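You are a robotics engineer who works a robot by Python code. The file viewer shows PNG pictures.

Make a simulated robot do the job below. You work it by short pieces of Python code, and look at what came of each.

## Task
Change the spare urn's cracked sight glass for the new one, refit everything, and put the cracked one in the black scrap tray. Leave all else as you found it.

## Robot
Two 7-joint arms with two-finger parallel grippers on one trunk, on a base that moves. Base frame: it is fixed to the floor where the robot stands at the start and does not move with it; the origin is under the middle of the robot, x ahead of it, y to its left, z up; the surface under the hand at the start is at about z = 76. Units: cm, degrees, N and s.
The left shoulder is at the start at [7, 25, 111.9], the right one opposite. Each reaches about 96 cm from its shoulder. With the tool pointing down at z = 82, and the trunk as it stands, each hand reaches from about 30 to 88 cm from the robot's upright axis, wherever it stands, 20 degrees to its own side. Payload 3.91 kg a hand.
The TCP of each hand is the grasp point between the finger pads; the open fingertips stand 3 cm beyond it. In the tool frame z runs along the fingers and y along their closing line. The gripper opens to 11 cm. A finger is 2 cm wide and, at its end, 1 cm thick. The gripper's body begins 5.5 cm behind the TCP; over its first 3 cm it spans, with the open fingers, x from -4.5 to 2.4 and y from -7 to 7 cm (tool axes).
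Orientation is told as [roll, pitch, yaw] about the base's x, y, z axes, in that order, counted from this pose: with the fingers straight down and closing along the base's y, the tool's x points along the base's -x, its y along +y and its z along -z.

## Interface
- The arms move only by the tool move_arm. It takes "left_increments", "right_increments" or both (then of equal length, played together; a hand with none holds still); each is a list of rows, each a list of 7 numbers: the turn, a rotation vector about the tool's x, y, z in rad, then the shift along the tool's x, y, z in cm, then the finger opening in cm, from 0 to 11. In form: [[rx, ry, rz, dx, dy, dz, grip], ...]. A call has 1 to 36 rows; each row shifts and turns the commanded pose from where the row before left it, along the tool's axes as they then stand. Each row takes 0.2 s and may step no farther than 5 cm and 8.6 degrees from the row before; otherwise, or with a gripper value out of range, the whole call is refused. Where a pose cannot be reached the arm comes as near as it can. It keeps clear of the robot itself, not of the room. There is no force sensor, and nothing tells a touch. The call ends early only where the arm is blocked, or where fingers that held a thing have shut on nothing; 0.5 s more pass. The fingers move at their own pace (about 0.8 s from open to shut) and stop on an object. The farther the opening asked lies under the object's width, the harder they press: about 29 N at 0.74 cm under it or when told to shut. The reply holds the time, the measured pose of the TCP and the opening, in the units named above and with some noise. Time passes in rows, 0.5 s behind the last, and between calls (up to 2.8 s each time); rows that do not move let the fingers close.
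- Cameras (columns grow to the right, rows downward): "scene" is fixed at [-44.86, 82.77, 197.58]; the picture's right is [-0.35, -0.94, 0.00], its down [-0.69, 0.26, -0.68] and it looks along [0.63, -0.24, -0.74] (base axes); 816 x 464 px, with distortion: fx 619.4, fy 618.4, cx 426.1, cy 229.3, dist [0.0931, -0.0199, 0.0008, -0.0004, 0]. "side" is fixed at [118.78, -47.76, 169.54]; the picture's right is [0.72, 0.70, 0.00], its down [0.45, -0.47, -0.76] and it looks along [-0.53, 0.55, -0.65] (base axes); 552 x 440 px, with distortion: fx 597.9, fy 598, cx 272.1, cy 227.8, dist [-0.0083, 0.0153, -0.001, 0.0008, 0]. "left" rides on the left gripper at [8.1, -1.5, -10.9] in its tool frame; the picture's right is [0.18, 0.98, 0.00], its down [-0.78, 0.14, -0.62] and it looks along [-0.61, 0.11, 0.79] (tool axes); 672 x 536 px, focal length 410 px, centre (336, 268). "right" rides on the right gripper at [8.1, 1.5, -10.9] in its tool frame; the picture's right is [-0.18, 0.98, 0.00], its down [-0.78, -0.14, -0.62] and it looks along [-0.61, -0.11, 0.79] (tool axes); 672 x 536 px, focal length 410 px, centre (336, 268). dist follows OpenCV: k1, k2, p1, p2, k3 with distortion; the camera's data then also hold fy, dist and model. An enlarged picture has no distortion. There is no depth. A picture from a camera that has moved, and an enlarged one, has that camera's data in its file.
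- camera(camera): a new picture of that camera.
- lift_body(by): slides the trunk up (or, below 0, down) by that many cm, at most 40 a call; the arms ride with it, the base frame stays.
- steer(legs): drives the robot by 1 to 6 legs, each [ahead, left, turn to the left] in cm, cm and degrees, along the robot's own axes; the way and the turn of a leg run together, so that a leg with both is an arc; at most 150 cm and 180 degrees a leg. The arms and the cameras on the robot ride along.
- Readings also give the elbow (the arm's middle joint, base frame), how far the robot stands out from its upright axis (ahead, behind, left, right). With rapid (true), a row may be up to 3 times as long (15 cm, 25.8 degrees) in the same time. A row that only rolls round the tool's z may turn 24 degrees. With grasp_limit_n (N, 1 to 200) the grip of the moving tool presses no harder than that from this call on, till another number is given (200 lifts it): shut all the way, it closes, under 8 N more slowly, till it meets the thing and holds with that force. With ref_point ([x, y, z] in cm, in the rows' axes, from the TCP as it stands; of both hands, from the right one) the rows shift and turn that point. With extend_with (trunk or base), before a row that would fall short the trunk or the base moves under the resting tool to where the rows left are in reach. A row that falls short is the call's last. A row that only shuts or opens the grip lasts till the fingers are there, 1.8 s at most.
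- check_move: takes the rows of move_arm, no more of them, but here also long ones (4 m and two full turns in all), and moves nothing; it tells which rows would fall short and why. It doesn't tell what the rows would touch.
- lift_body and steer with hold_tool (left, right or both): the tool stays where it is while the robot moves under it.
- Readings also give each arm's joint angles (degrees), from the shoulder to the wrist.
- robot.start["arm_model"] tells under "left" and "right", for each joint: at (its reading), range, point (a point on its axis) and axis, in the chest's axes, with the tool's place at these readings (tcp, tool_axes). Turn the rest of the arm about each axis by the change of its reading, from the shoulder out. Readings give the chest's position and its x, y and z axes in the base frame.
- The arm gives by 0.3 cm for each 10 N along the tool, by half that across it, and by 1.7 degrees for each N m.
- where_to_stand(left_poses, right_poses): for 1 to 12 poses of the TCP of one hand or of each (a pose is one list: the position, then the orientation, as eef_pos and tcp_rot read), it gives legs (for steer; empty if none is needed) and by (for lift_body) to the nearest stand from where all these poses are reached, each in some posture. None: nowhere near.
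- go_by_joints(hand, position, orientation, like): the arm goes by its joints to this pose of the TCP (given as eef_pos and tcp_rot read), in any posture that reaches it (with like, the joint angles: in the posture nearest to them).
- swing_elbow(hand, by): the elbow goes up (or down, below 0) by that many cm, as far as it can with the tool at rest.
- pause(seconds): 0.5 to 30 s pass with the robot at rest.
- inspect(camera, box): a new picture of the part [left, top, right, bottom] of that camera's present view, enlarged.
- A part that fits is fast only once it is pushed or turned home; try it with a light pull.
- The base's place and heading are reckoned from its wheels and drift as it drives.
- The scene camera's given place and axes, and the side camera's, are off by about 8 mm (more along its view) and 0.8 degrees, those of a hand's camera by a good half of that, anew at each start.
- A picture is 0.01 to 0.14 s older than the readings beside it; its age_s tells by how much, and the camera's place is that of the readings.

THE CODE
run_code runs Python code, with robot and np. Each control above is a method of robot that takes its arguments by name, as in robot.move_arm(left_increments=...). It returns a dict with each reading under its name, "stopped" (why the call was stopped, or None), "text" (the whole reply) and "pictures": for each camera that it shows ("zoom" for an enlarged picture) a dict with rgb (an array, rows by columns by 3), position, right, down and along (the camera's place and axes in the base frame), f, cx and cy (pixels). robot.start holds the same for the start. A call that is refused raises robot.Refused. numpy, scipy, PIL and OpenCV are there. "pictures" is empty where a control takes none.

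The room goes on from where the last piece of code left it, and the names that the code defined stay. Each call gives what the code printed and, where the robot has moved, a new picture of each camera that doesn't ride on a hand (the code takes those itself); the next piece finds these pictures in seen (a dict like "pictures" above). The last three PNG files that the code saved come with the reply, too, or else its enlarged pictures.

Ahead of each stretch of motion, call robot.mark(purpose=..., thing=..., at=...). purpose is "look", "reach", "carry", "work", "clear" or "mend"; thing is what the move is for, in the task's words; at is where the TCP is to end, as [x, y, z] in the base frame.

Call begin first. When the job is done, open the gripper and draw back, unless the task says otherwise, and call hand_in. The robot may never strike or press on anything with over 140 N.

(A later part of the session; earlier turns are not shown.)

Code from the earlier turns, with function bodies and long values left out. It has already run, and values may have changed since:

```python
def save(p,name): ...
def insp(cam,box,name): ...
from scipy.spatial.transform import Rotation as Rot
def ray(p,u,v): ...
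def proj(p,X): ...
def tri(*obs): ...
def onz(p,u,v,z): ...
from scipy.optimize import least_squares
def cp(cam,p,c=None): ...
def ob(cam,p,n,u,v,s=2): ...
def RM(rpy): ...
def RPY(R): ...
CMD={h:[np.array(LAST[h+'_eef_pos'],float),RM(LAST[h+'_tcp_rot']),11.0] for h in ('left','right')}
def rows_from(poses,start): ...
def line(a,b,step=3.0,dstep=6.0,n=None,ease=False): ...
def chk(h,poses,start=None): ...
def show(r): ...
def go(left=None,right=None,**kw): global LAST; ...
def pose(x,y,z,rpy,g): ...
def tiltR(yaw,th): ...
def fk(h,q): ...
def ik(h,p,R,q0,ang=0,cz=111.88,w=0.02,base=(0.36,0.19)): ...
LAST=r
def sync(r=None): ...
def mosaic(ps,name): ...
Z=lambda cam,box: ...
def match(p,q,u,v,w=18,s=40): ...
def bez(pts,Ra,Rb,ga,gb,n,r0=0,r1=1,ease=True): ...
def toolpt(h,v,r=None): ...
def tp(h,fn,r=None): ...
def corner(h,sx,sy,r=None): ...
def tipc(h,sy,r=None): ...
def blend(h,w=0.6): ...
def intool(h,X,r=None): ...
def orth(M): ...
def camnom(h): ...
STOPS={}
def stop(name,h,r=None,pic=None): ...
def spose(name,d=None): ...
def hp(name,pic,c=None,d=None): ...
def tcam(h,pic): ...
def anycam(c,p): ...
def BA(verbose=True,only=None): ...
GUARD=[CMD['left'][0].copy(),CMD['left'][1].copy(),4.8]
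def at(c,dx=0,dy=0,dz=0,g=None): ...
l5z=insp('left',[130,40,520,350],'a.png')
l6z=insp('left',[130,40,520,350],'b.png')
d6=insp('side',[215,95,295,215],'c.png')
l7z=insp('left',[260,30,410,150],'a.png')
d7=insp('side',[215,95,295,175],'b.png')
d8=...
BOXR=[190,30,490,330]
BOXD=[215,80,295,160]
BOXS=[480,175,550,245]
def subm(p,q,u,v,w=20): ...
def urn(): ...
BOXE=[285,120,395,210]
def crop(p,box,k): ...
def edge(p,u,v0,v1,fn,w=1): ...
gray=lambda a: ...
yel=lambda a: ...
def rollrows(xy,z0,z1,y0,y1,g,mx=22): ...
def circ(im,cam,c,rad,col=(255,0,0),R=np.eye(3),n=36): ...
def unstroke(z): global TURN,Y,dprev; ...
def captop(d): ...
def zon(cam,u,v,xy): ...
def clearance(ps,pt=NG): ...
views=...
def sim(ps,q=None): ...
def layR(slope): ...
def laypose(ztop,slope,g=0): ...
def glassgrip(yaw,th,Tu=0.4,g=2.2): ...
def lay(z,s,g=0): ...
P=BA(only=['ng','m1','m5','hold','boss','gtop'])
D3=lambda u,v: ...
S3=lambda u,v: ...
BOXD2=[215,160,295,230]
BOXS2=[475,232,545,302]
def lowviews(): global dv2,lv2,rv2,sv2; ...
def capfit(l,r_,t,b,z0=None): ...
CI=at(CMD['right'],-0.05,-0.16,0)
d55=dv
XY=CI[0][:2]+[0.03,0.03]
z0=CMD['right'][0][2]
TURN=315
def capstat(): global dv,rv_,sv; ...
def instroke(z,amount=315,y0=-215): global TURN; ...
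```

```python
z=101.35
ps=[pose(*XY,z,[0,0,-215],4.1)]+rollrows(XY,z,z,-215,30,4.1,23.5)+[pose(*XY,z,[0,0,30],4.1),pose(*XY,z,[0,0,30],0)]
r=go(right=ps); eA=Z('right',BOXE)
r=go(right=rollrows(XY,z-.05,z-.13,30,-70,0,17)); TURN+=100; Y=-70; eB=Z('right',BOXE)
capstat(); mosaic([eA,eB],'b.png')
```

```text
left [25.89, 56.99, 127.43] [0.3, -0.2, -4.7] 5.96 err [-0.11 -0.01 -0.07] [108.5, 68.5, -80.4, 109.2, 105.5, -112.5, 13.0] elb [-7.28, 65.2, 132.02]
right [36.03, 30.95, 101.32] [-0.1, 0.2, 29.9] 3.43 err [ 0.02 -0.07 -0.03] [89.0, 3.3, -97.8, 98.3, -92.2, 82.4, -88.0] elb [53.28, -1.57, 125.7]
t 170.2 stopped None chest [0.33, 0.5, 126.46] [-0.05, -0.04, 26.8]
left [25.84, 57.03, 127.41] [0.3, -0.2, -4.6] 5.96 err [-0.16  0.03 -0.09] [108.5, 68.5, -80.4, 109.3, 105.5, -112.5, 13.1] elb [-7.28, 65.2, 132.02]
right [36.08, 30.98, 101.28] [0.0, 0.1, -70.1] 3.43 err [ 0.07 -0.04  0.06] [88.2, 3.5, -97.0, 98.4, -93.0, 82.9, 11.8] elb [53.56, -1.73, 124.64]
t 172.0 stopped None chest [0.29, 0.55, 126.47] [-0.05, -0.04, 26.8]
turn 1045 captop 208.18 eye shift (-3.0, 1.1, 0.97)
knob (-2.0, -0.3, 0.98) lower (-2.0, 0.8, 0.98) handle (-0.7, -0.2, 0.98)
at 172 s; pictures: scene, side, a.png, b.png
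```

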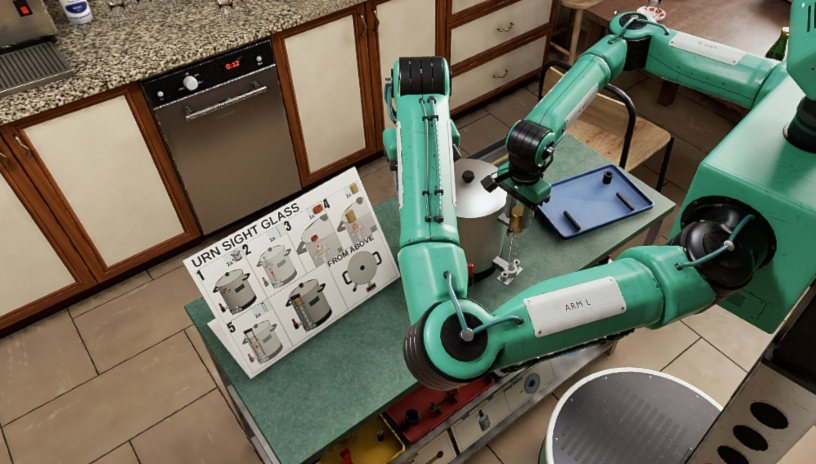

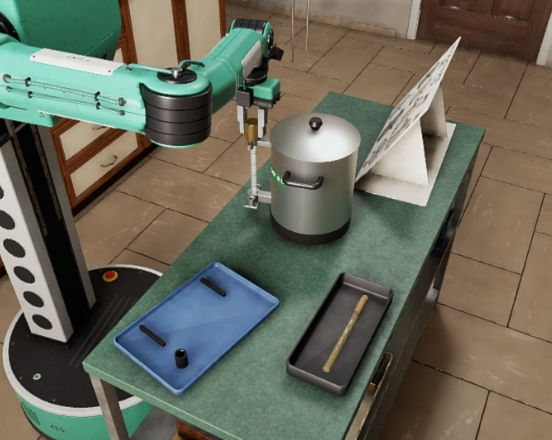

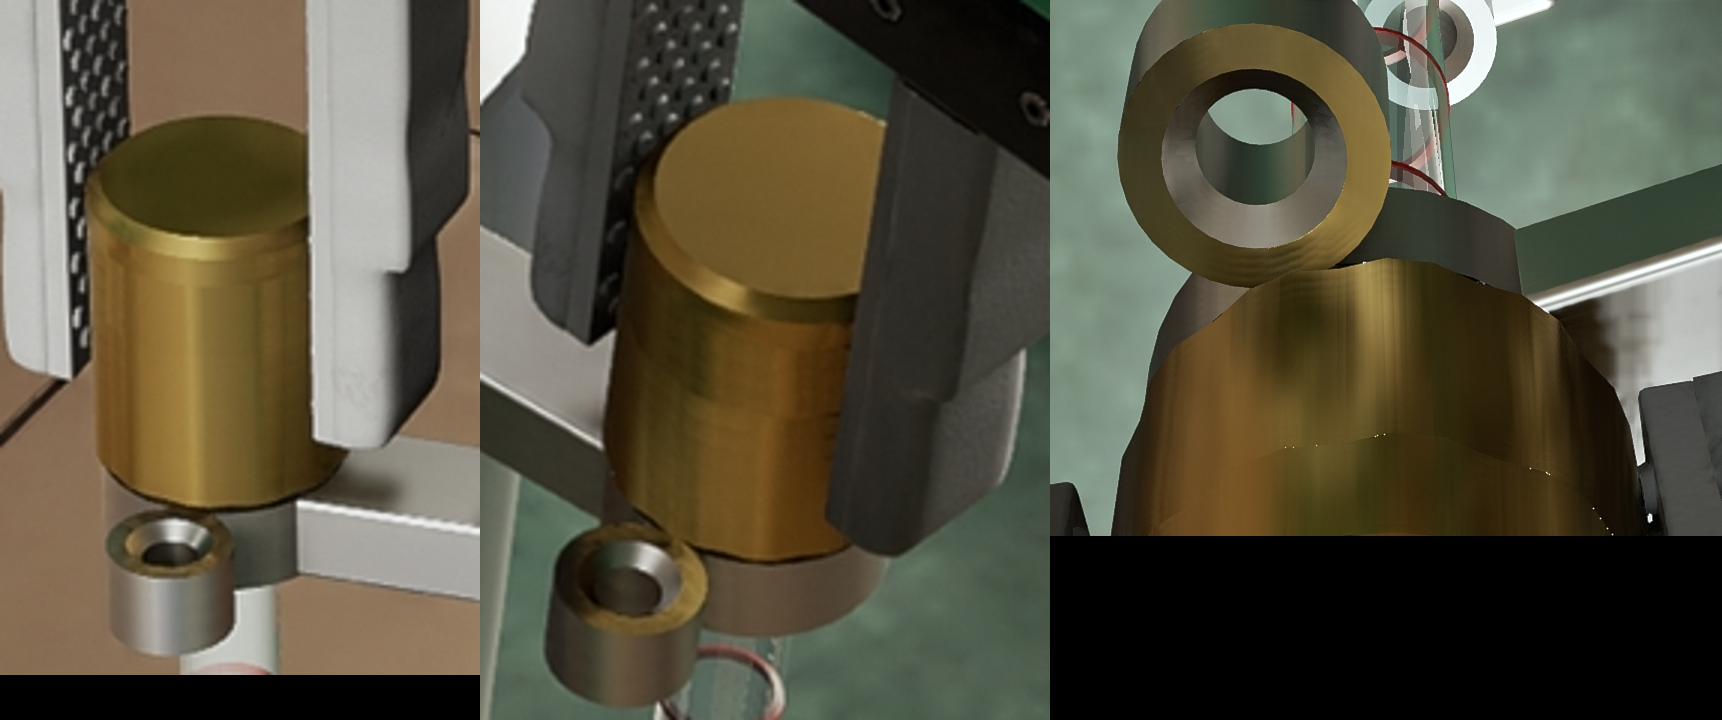

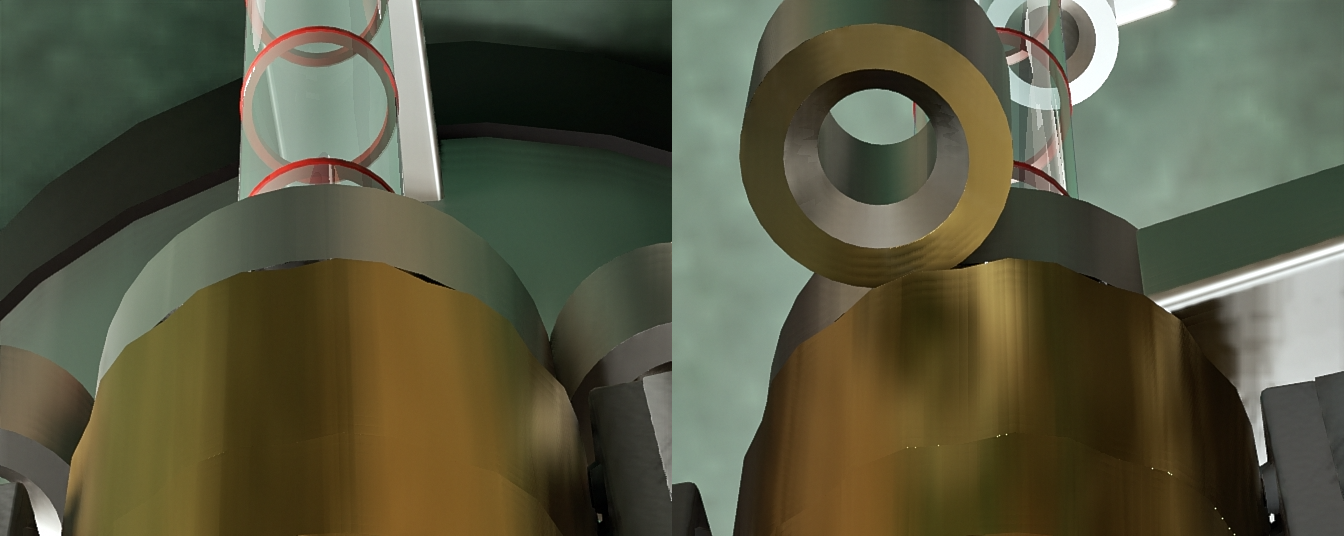

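```python
zc=CMD['right'][0][2]; es=[eB]
import io,contextlib
def lag(): return (LAST['right_tcp_rot'][2]-Y+180)%360-180
for k in range(6):
    st=20 if k==0 else 12
    with contextlib.redirect_stdout(io.StringIO()):
        r=go(right=[pose(*XY,zc,[0,0,Y-st/2],0),pose(*XY,zc,[0,0,Y-st],0)])
    Y-=st; TURN+=st; es.append(Z('right',BOXE))
    dd=Z('side',[215,95,295,215]); kn=subm(d6,dd,500,105); hd=subm(d6,dd,500,330)
    print(TURN,'lag',round(lag(),2),r['right_eef_pos'],r['right_gripper_width'],r['right_joint angles'][6],r['stopped'],kn,hd)
    if lag()>0.45 or r['stopped'] or abs(hd[0]+0.7)>2.5 or abs(kn[1]+0.3)>2: break
capstat(); mosaic([crop(e,(60,180,620,460),1) for e in es[-3:]],'b.png')
```

```text
1065 lag 0.0 [36.09, 30.99, 101.28] 3.43 31.8 None (-2.1, -0.3, 0.98) (-0.7, -0.2, 0.98)
1077 lag 0.2 [36.1, 30.99, 101.27] 3.43 43.6 None (-2.1, -0.3, 0.98) (-0.7, -0.2, 0.98)
1089 lag 0.7 [36.09, 30.94, 101.25] 3.46 55.1 None (-2.1, -0.3, 0.98) (-0.7, -0.2, 0.98)
turn 1089 captop 183.03 eye shift (-3.1, 1.0, 0.97)
knob (-2.1, -0.3, 0.98) lower (-1.9, 0.8, 0.98) handle (-0.7, -0.2, 0.98)
at 174 s; pictures: scene, side, a.png, b.png
```

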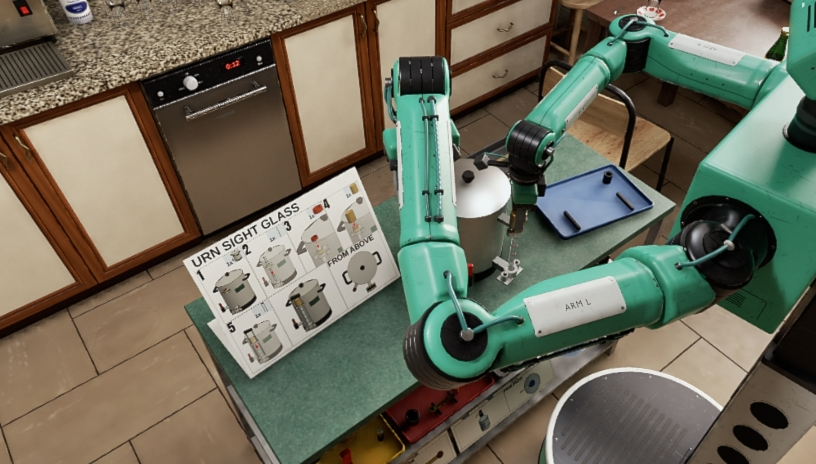

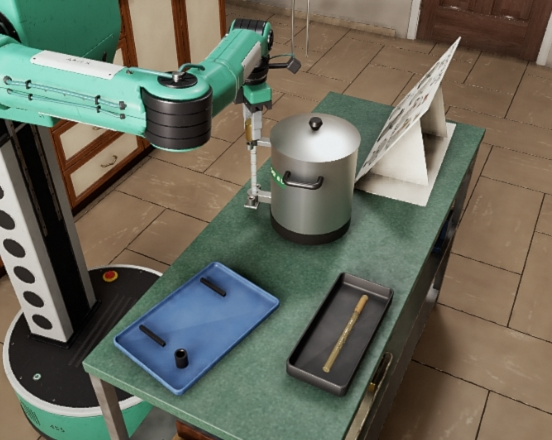

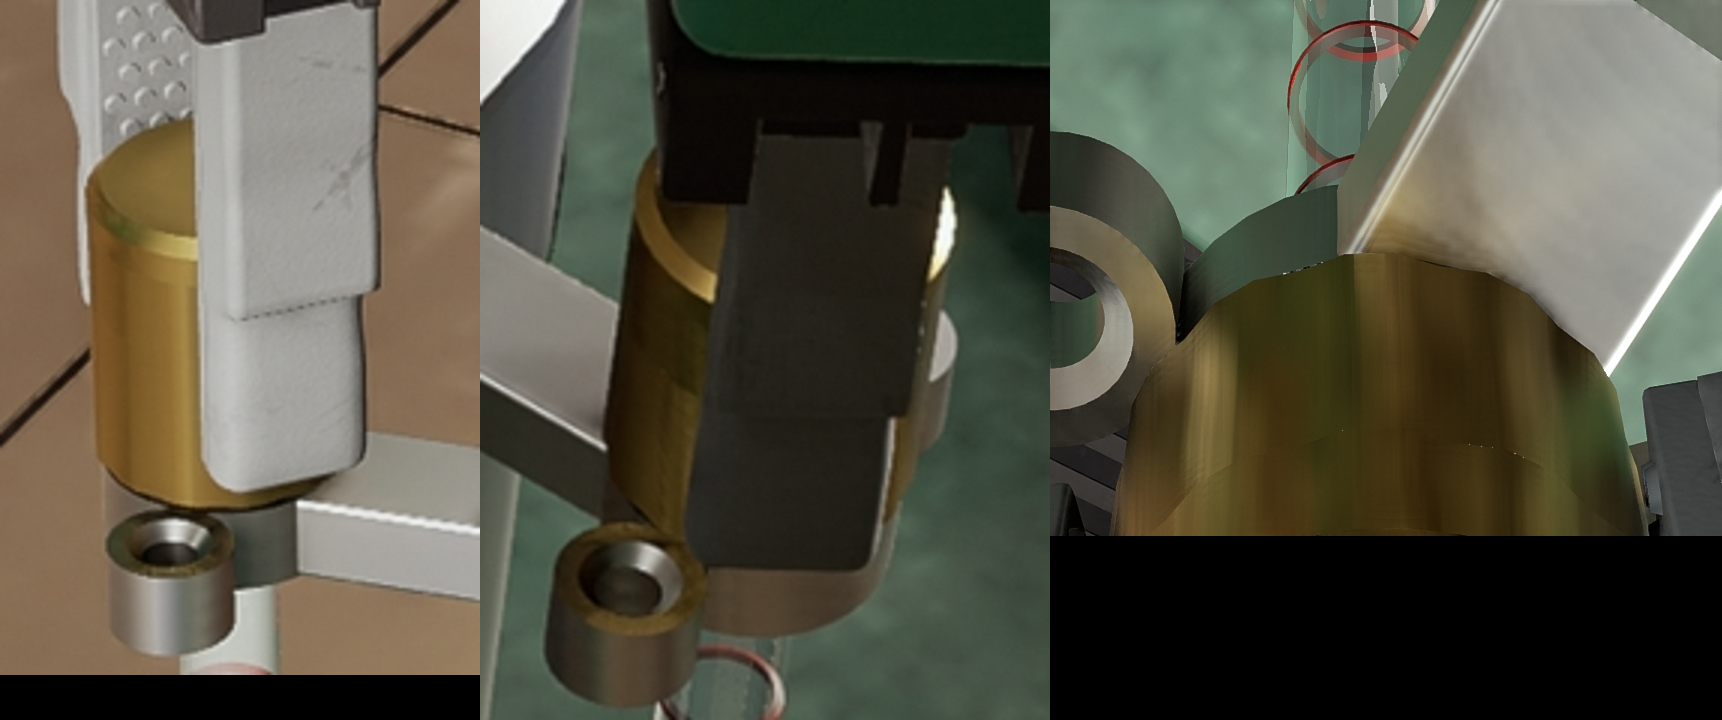

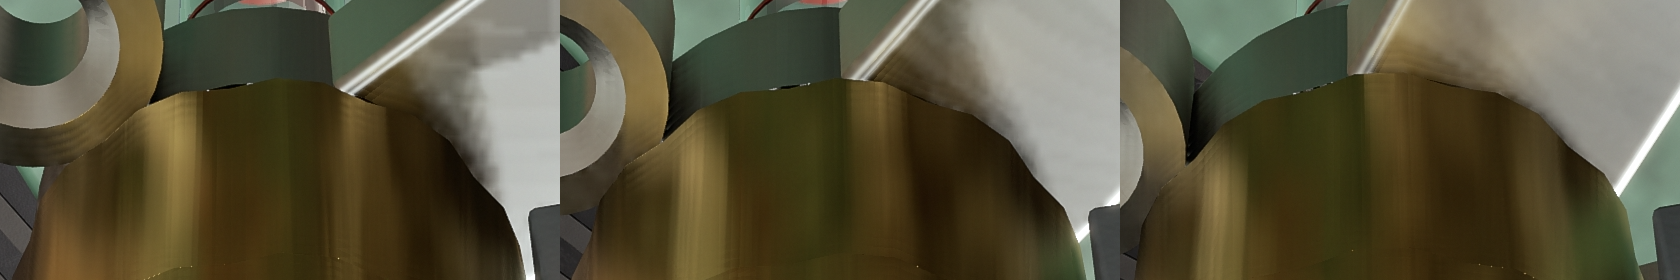

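```python
dA=dv
r=go(right=[pose(*XY,101.6,[0,0,Y],0)]); dB=Z('side',BOXD); eC=Z('right',BOXE)
print(subm(dA,dB,225,245,12),subm(dA,dB,250,368,16),subm(es[-1],eC,200,250,40)); mosaic([crop(x,(190,170,350,395),3) for x in (d8,dA,dB)],'a.png'); urn()
```

```text
left [26.04, 57.09, 127.38] [0.3, -0.2, -4.5] 5.96 err [ 0.04  0.09 -0.12] [108.5, 68.5, -80.4, 109.3, 105.6, -112.5, 13.1] elb [-7.28, 65.2, 132.02]
right [36.09, 30.94, 101.25] [0.1, 0.0, -113.3] 3.47 err [ 0.08 -0.08 -0.35] [87.4, 3.6, -96.2, 98.5, -93.8, 84.0, 55.2] elb [53.54, -1.47, 124.23]
t 174.8 stopped None chest [0.32, 0.61, 126.45] [-0.05, -0.04, 26.8]
(0.0, -0.1, 0.99) (-0.1, -0.0, 0.99) (-0.2, -0.1, 0.99)
knob (-2.0, -0.3, 0.98) lower (-2.0, 0.8, 0.98) handle (-0.7, -0.2, 0.98)
at 175 s; pictures: scene, side, a.png
```

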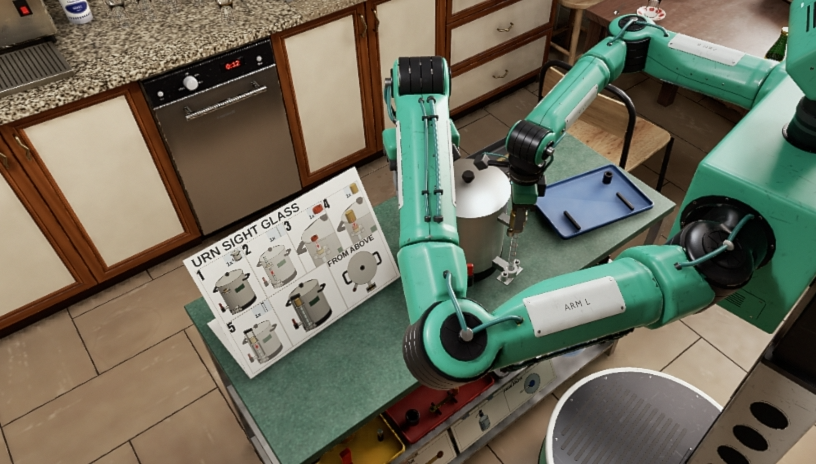

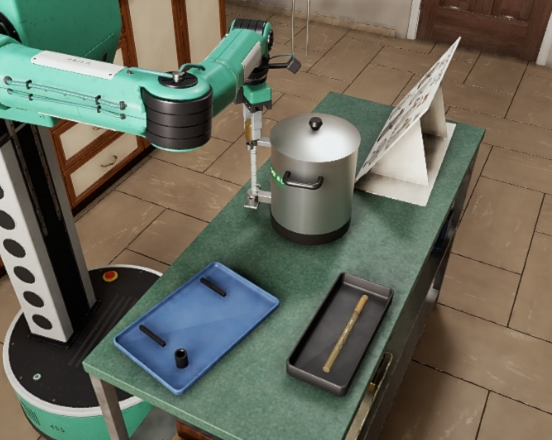

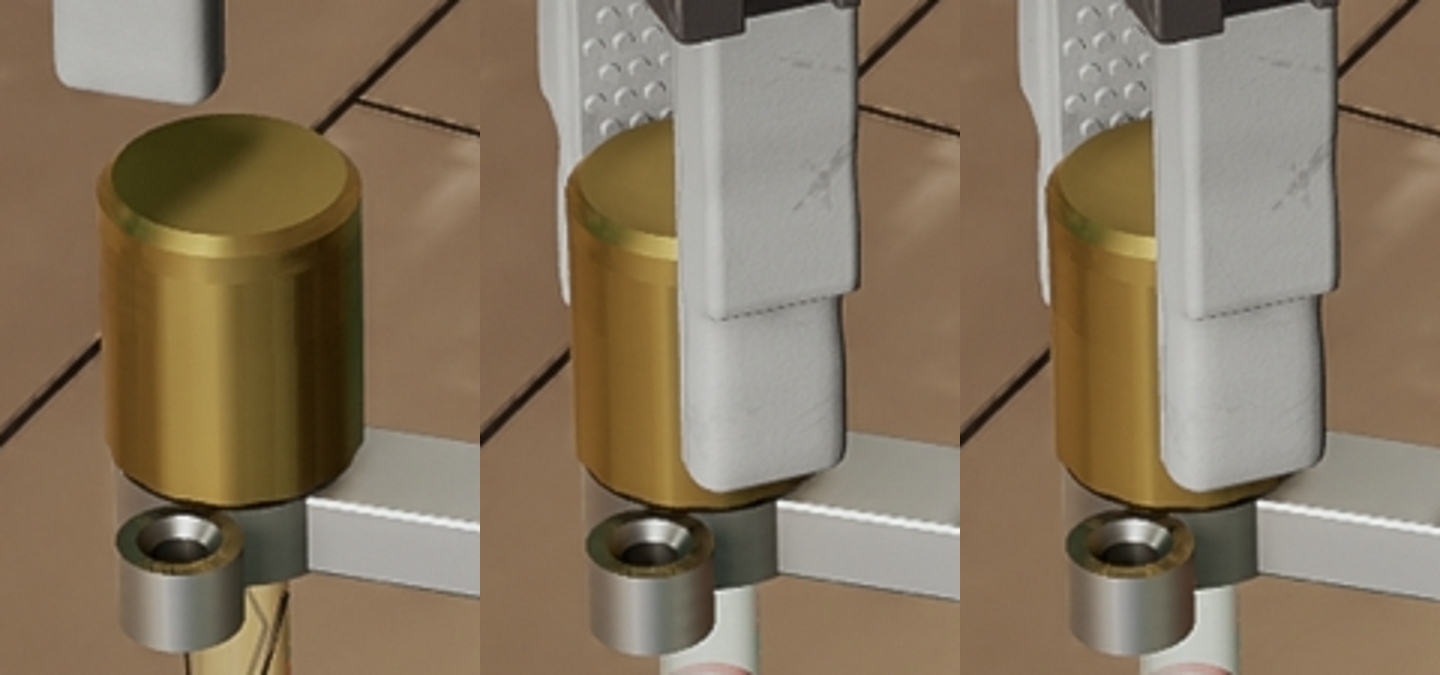

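```python
robot.mark(purpose='clear',thing='brass cap',at=[57,-3,108])
r=go(right=[pose(*XY,101.3,[0,0,Y+.5],0),pose(*XY,101.3,[0,0,Y+.5],4.3)])
c=CMD['right']; pR=[at(c,dz=1.2),at(c,dz=3.4),at(c,dz=5.6)]
pR+=bez([pR[-1][0],pR[-1][0]+[1,-3,4],[47,12,111],[57,-3,108]],c[1],RM([0,0,-30]),4.3,11,13)
GD=at(GUARD,-0.1,-0.12,0); GD[1]=Rot.from_euler('z',0.4,degrees=True).as_matrix()@GUARD[1]
c=CMD['left']; top=GD[0]+[0,0,23.4]
pL=[c]*6+bez([c[0],[33,40,128.5],top+[-.3,.8,1.2],top],c[1],GD[1],4.8,4.8,10,0,0.9)+[at(GD,dz=z) for z in (22.6,21.5,20.3,19.3,18.6)]
print([round(float(np.linalg.norm((a[0]-b[0])[:2]))) for a,b in zip(pL,pR+[pR[-1]]*5)])
r=robot.check_move(left_increments=rows_from(pL,CMD['left']),right_increments=rows_from(pR+[pR[-1]]*5,CMD['right'])); print(r['text'])
if 'every row' in r['text']:
    robot.mark(purpose='carry',thing='guard of the sight glass',at=list(GD[0]))
    r=go(left=pL,right=pR); R_60=LAST
    l60=Z('left',[260,30,410,150]); d60=Z('side',[215,95,295,175]); mosaic([l7z,l60],'a.png'); mosaic([crop(x,(190,100,350,320),4) for x in (d7,d60)],'b.png'); urn()
```

```text
left [26.01, 57.04, 127.4] [0.3, -0.2, -4.5] 5.96 err [ 0.01  0.04 -0.1 ] [108.5, 68.6, -80.4, 109.2, 105.5, -112.5, 13.0] elb [-7.28, 65.2, 132.02]
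right [36.1, 30.96, 101.28] [0.1, -0.1, -113.3] 4.31 err [ 0.09 -0.06 -0.02] [87.4, 3.5, -96.2, 98.3, -93.7, 84.0, 55.0] elb [53.56, -1.78, 124.69]
t 175.7 stopped None chest [0.45, 0.47, 126.5] [-0.05, -0.05, 26.8]
[28, 28, 28, 29, 32, 35, 36, 37, 38, 39, 39, 39, 40, 40, 40, 40, 40, 40, 40, 40, 40]
every row is in reach
left [36.0, 31.09, 122.55] [0.1, 0.0, 29.2] 5.96 err [ 0.    0.04 -0.13] [109.1, 37.5, -87.0, 117.3, 109.9, -96.0, 83.8] elb [12.78, 59.86, 137.45]
right [56.99, -2.88, 107.99] [0.1, -0.2, -29.8] 10.98 err [-0.01  0.12 -0.01] [90.8, 60.4, -89.7, 119.5, -89.5, 90.6, -64.4] elb [51.98, -39.67, 126.94]
t 181.0 stopped None chest [0.5, 0.17, 126.48] [-0.05, -0.04, 26.8]
knob (-2.0, -0.3, 0.99) lower (-2.0, 0.8, 0.97) handle (-0.7, -0.2, 0.98)
at 181 s; pictures: scene, side, a.png, b.png
```

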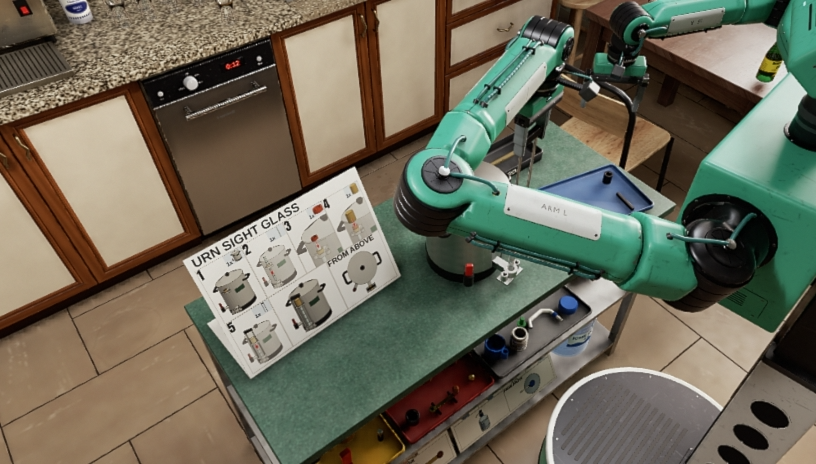

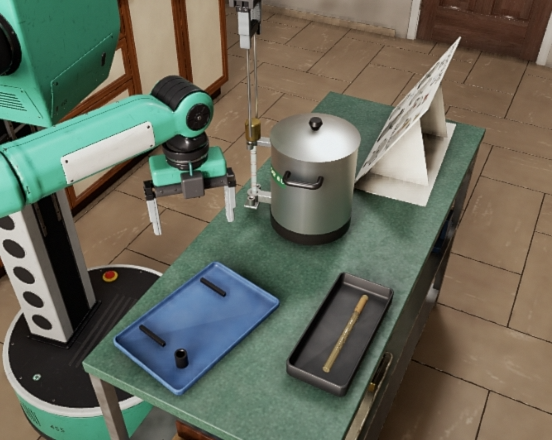

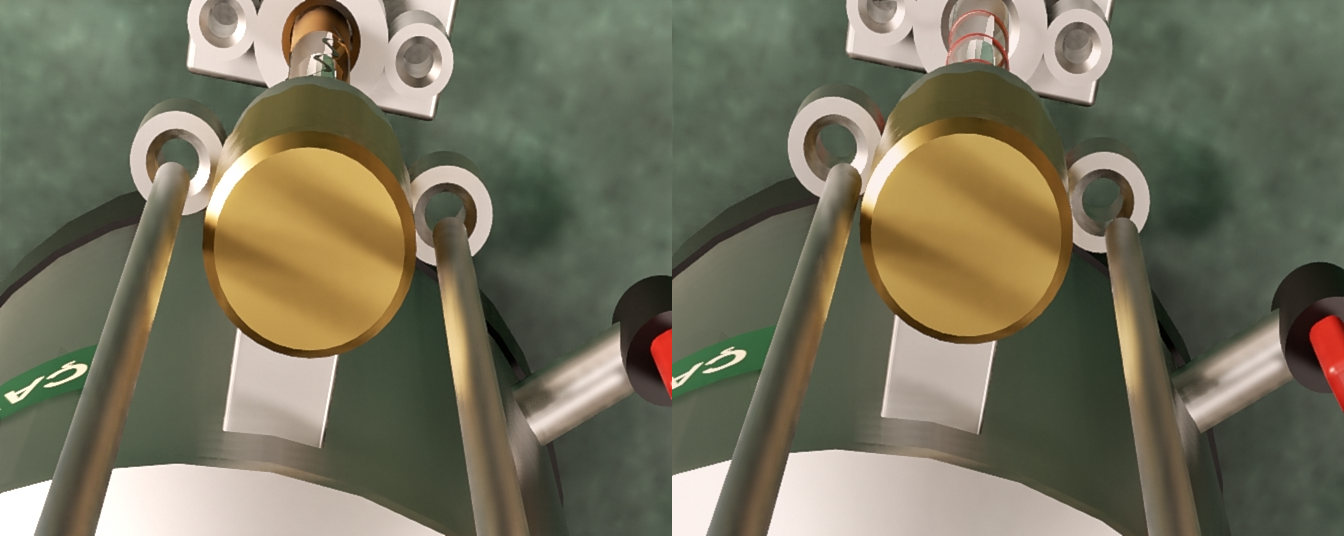

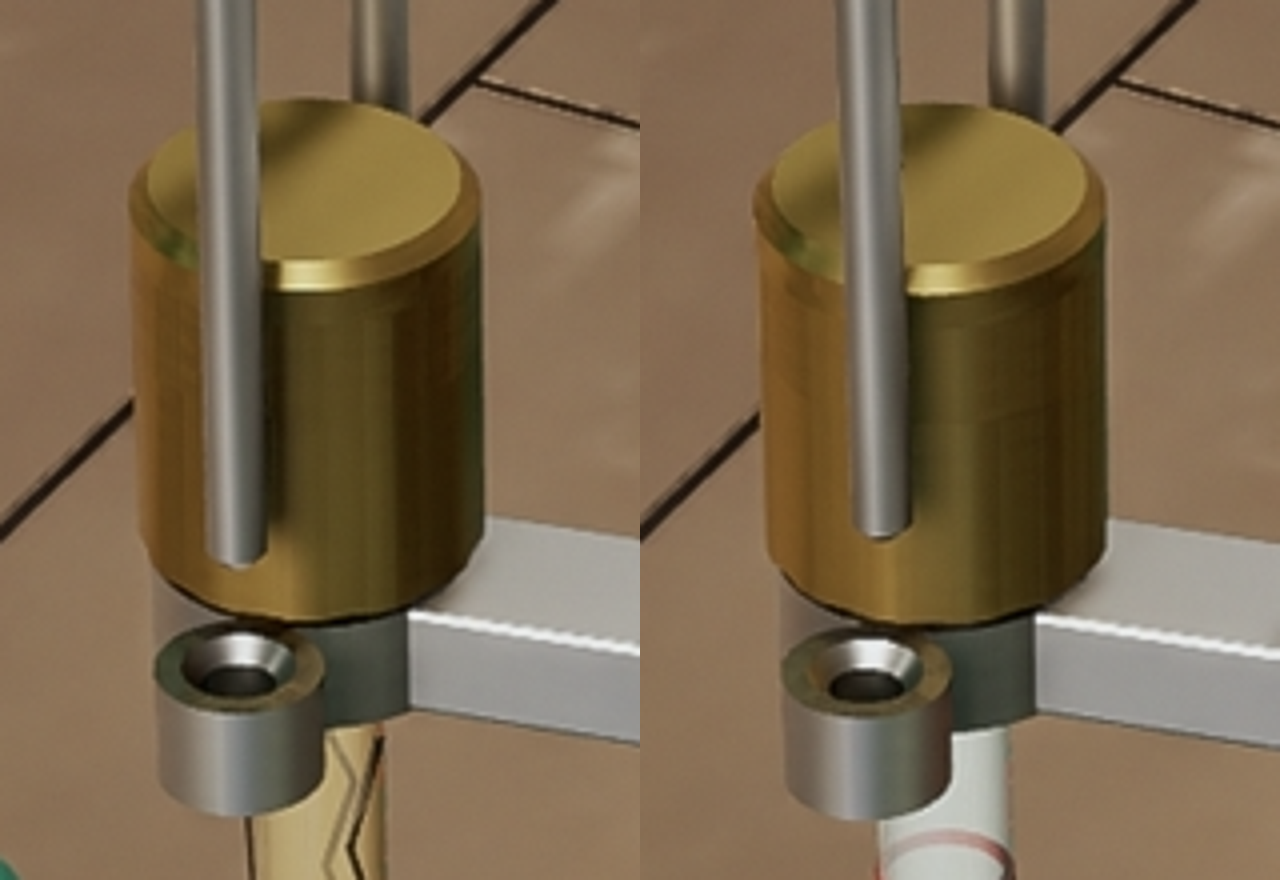

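```python
pts=[(P['ue-'],150,140,22),(P['ue+'],470,185,20),(P['le-'],215,40,18),(P['le+'],425,65,26),(P['cap'],250,335,18)]
sh=[subm(l7z,l60,u,v,w) for X,u,v,w in pts]; print(sh)
c7=hp('L7',l7z); Xs=[onz(c7,u,v,X[2]) for X,u,v,w in pts]
uv=[proj(c7,X)+s[:2] for X,s in zip(Xs,sh)]
d7_=STOPS['L7']['d'].copy(); stop('L60','left',R_60,l60)
prior=np.degrees(Rot.from_matrix(spose('L60')[1]@spose('L7')[1].T).as_rotvec()); print(prior)
def f(x): 
    cam=hp('L7',l7z,None,d7_+x); return np.r_[np.ravel([proj(cam,X)-q for X,q in zip(Xs,uv)])/0.4,(x[3:5]-prior[:2])/0.08,(x[2]-0.1)/0.07]
s=least_squares(f,np.zeros(6)); print(s.x,s.fun.round(1))
pn,Rn=spose('L7',d7_+s.x); p7,R7=spose('L7')
tipc_=[onz(c7,175,176,P['ue-'][2]+1.1),onz(c7,450,231,P['ue-'][2]+1.1)]; print('ref tips-eyes',tipc_[0]-P['ue-'],tipc_[1]-P['ue+'])
c=CMD['left']; GI=[c[0]+c[1]@(Rn.T@(p7-pn)),c[1]@Rn.T@R7,4.8]; print(GI[0]-c[0],RPY(GI[1]),RPY(c[1]))
```

```text
[(-14.0, -14.7, 0.99), (-15.1, -13.8, 0.99), (-13.1, -14.7, 0.98), (-13.3, -14.3, 0.91), (-14.3, -13.5, 0.98)]
[ 0.333 -0.132  0.605]
[-0.072  0.135  0.195  0.412 -0.132  0.148] [-0.9  0.8  1.3  0.3 -0.4 -0.2  0.5  0.2 -0.5 -0.9  1.   0.   1.4]
ref tips-eyes [-0.042  0.027  1.103] [-0.006 -0.014  1.111]
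[ 0.072 -0.137 -0.194] [-0.441  0.425 28.881] [-0.143  0.112 29.032]
at 181 s; pictures: none, as the robot has not moved
```

```python
robot.mark(purpose='work',thing='guard of the sight glass',at=list(GD[0]))
r=go(left=line(CMD['left'],at(GI,dz=-0.55),n=2)); R_61=LAST
l61=Z('left',[260,30,410,150]); d61=Z('side',[215,95,295,175]); mosaic([l61,crop(d61,(190,170,350,320),4)],'a.png')
exp=[proj(hp('L7',l7z,None,d7_+[0,0,-.55,0,0,0]),X)-proj(c7,X) for X in Xs]
print([np.round(np.array(subm(l7z,l61,u,v,w)[:2])-e,1) for (X,u,v,w),e in zip(pts,exp)])
```

```text
left [35.89, 30.86, 121.94] [0.0, 0.2, 29.3] 5.96 err [-0.18 -0.05  0.  ] [108.3, 37.5, -87.2, 117.6, 109.5, -95.3, 84.1] elb [12.75, 59.89, 136.87]
right [57.0, -2.91, 107.99] [0.1, -0.2, -29.8] 10.98 err [ 0.    0.09 -0.01] [90.8, 60.4, -89.7, 119.5, -89.5, 90.6, -64.4] elb [51.98, -39.67, 126.94]
t 181.9 stopped None chest [0.51, 0.14, 126.48] [-0.05, -0.04, 26.8]
[array([0.7, 7.2]), array([-1.,  8.]), array([-0.4,  7.3]), array([-1.1,  7.8]), array([-0.3,  6.8])]
at 182 s; pictures: scene, side, a.png
```

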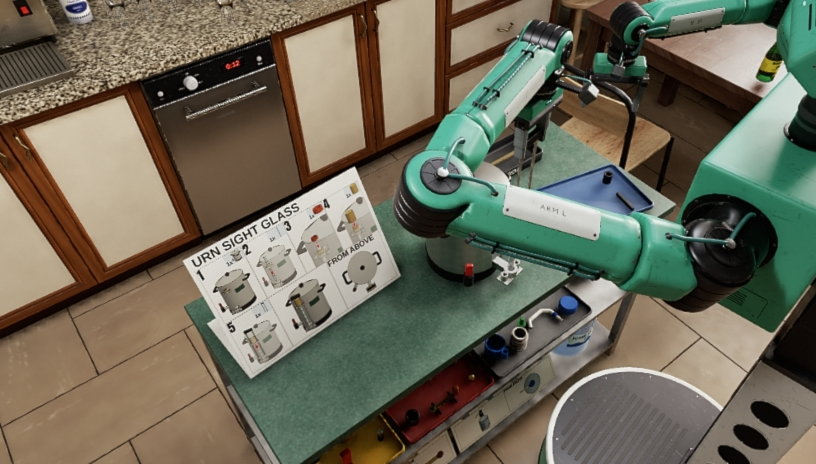

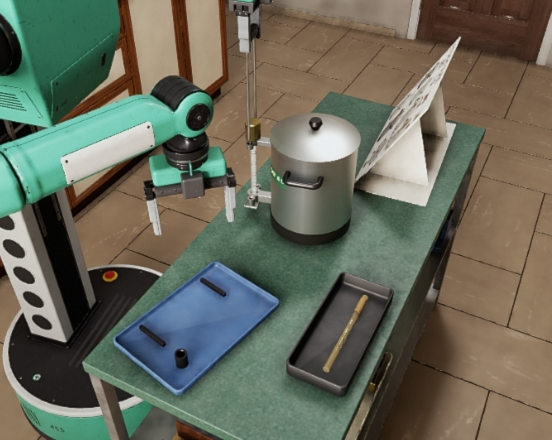

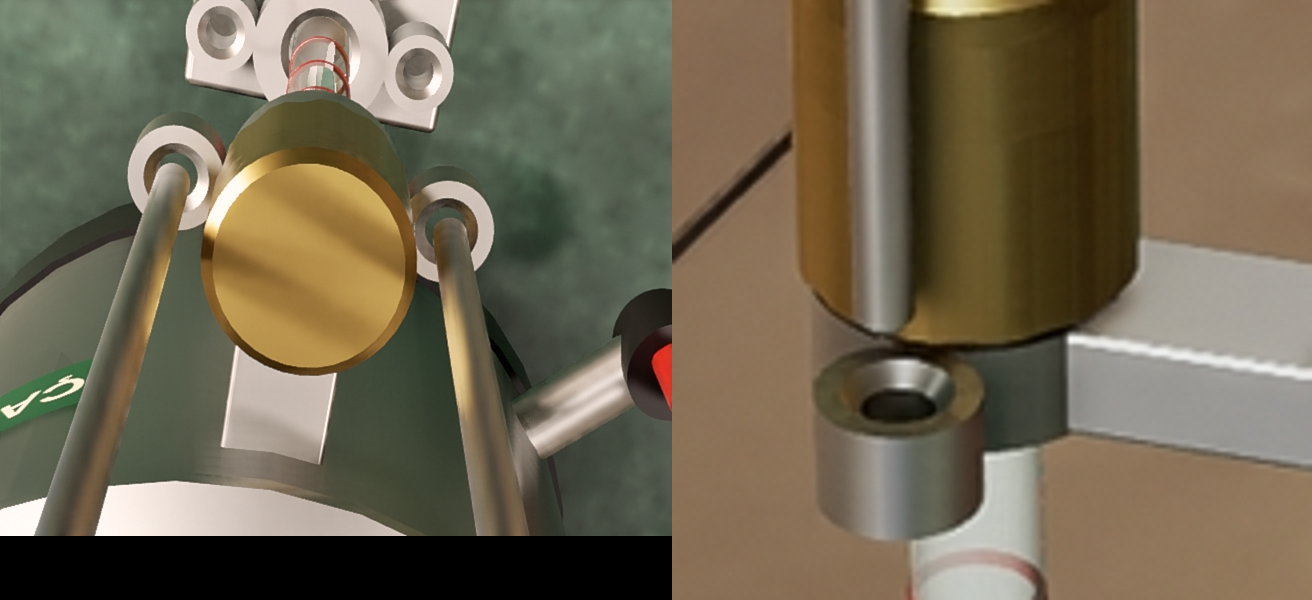

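```python
GI=at(CMD['left'],0.09,0.05,0)
r=go(left=[at(GI,dz=-z) for z in (.1,.4,.8,1.3,1.9,2.6)]); R_62=LAST
l62=Z('left',[260,30,410,150]); d62=Z('side',[215,95,295,175]); mosaic([l62,crop(d62,(190,200,350,350),4)],'a.png'); urn()
print(subm(l5z,Z('left',[130,40,520,350]),200,300))
```

```text
left [36.12, 31.08, 119.25] [0.0, 0.4, 29.3] 5.96 err [-0.04  0.12 -0.09] [105.9, 37.8, -88.6, 118.8, 106.5, -93.6, 84.4] elb [13.12, 59.93, 135.45]
right [57.02, -2.9, 107.98] [0.1, -0.2, -29.8] 10.98 err [ 0.02  0.1  -0.02] [90.8, 60.4, -89.7, 119.5, -89.5, 90.6, -64.4] elb [51.98, -39.67, 126.94]
t 183.4 stopped None chest [0.52, 0.16, 126.48] [-0.05, -0.04, 26.8]
knob (-2.0, -0.3, 0.99) lower (-2.0, 0.8, 0.97) handle (-0.7, -0.2, 0.98)
(-0.1, 0.1, 0.87)
at 183 s; pictures: scene, side, a.png
```

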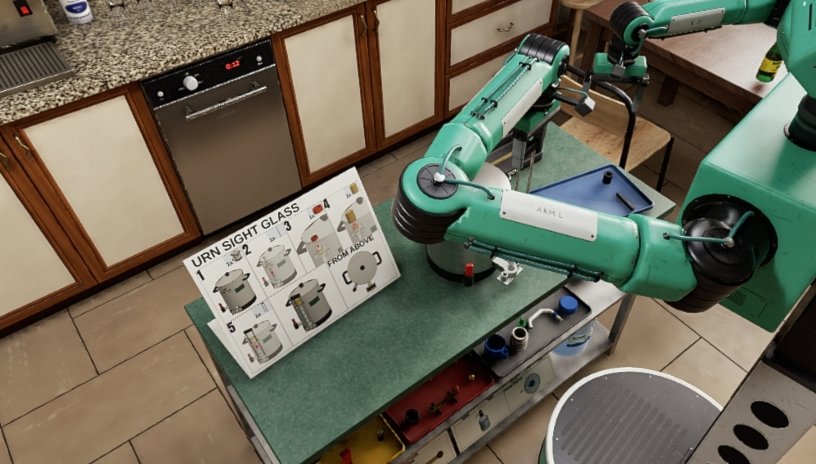

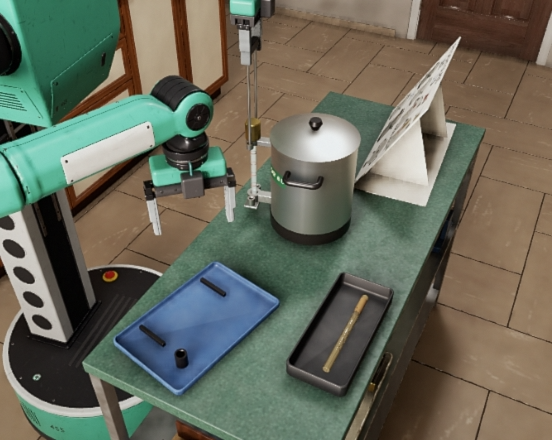

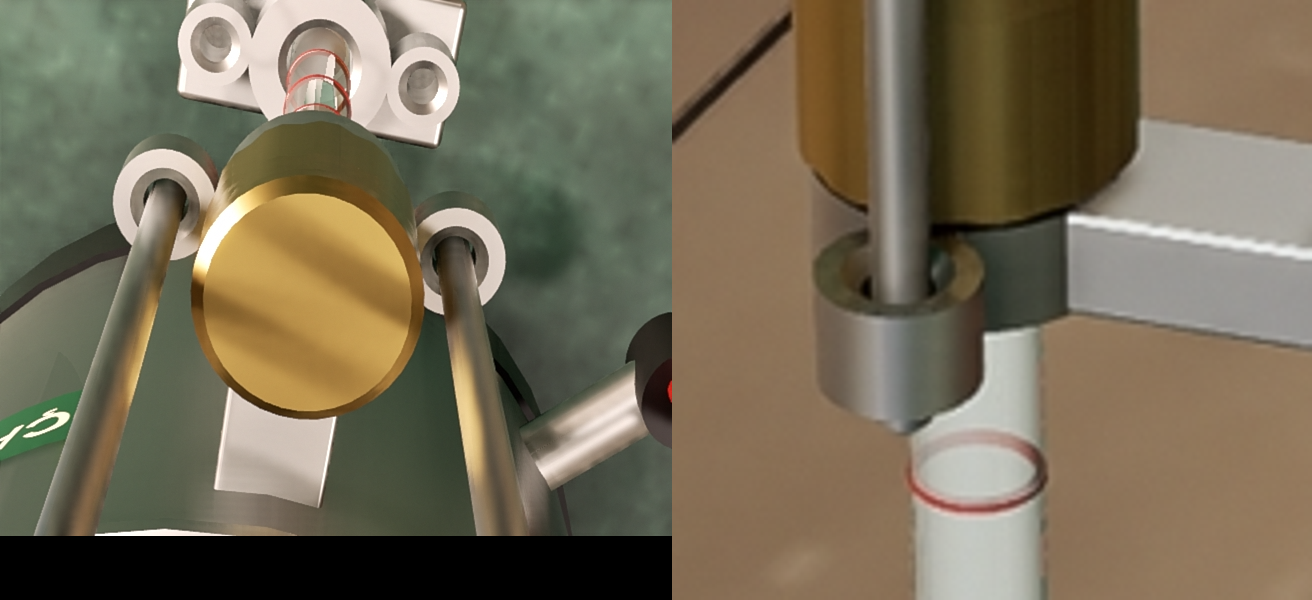

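```python
r=go(left=[at(GI,dz=-z) for z in (3.6,5,6.6,8.3,10,11.7,13.2,14.3,15.0)]); R_63=LAST
l63=Z('left',[130,40,520,350]); mosaic([l6z,l63],'a.png')
dv2=Z('side',BOXD2); sv2=Z('scene',BOXS2); lz=Z('left',[275,40,395,130]); mosaic([crop(dv2,(170,100,370,330),3),lz],'b.png'); urn()
print(subm(l6z,l63,345,40,30),subm(l6z,l63,250,150,16),subm(l6z,l63,430,185,16))
```

```text
left [36.1, 31.02, 106.92] [0.0, 0.3, 29.2] 5.96 err [-0.06  0.06 -0.02] [95.2, 37.9, -96.6, 121.7, 91.9, -84.9, 86.1] elb [14.01, 60.49, 129.15]
right [57.01, -2.91, 107.98] [0.1, -0.2, -29.8] 10.98 err [ 0.01  0.09 -0.02] [90.8, 60.4, -89.7, 119.5, -89.5, 90.6, -64.4] elb [51.98, -39.67, 126.94]
t 185.6 stopped None chest [0.52, 0.14, 126.47] [-0.05, -0.04, 26.8]
knob (-2.0, -0.3, 0.99) lower (-2.0, 0.8, 0.98) handle (-0.7, -0.2, 0.98)
(-0.5, 0.5, 0.75) (0.0, 0.1, 0.97) (1.3, 0.6, 0.97)
at 186 s; pictures: scene, side, a.png, b.png
```

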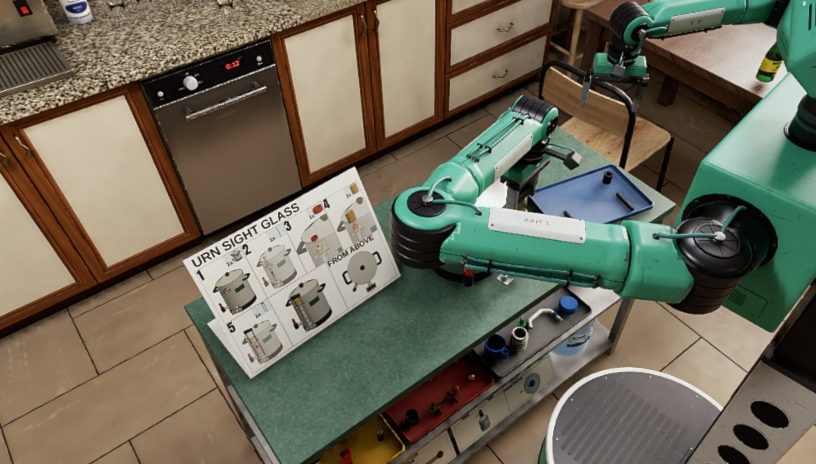

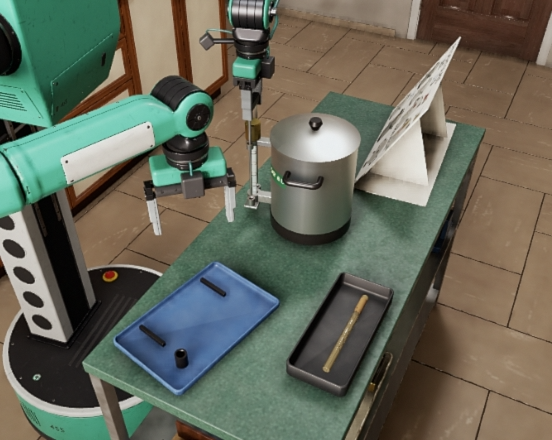

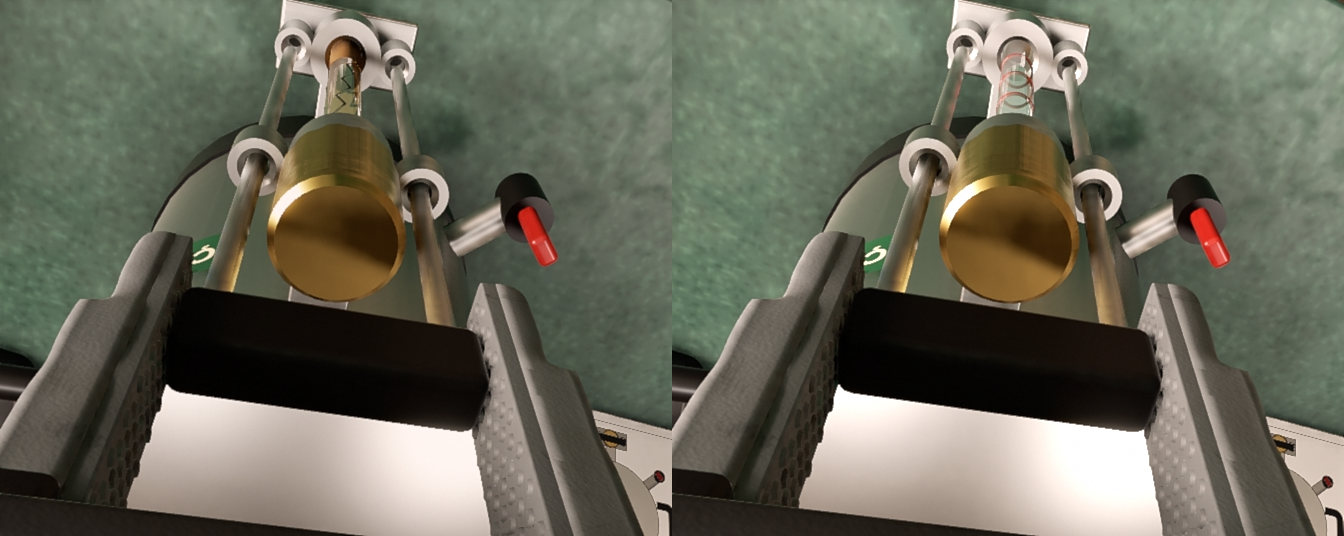

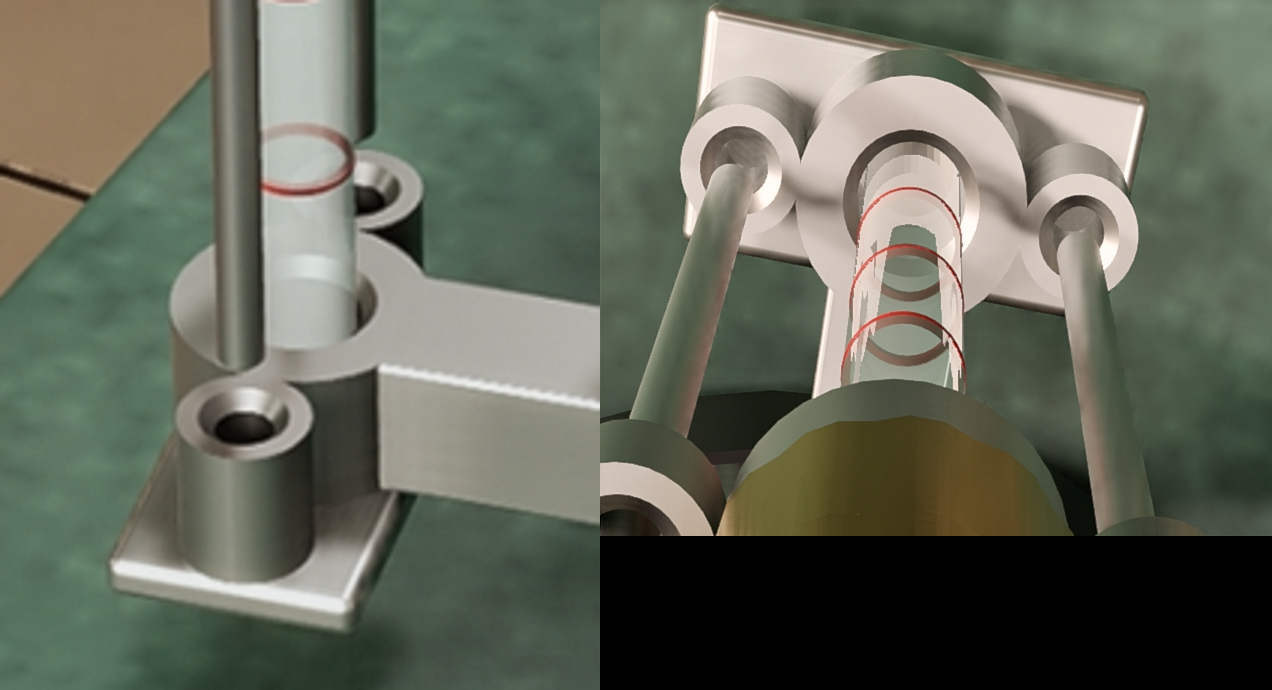

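```python
r=go(left=[at(GI,dz=-z) for z in (15.5,16.0,16.6,17.2,17.7,18.15)]); R_64=LAST
l64=Z('left',[130,40,520,350]); mosaic([l5z,l64],'a.png'); urn()
print(subm(l5z,l64,235,185,16),subm(l5z,l64,440,222,16),subm(l5z,l64,200,300))
```

```text
left [36.14, 30.88, 104.01] [0.1, 0.2, 29.2] 5.96 err [-0.02 -0.08  0.22] [92.9, 37.5, -98.9, 121.4, 88.3, -82.8, 86.5] elb [14.18, 60.43, 128.25]
right [56.95, -2.91, 108.03] [0.2, -0.2, -29.8] 10.98 err [-0.05  0.09  0.03] [90.8, 60.4, -89.7, 119.5, -89.6, 90.6, -64.4] elb [51.82, -39.44, 126.9]
t 187.1 stopped None chest [0.34, 0.15, 126.54] [-0.05, -0.04, 26.8]
knob (-2.0, -0.3, 0.99) lower (-2.0, 0.8, 0.96) handle (-0.7, -0.2, 0.98)
(4.3, 0.9, 0.95) (3.5, 1.3, 0.98) (0.1, 0.7, 0.95)
at 187 s; pictures: scene, side, a.png
```

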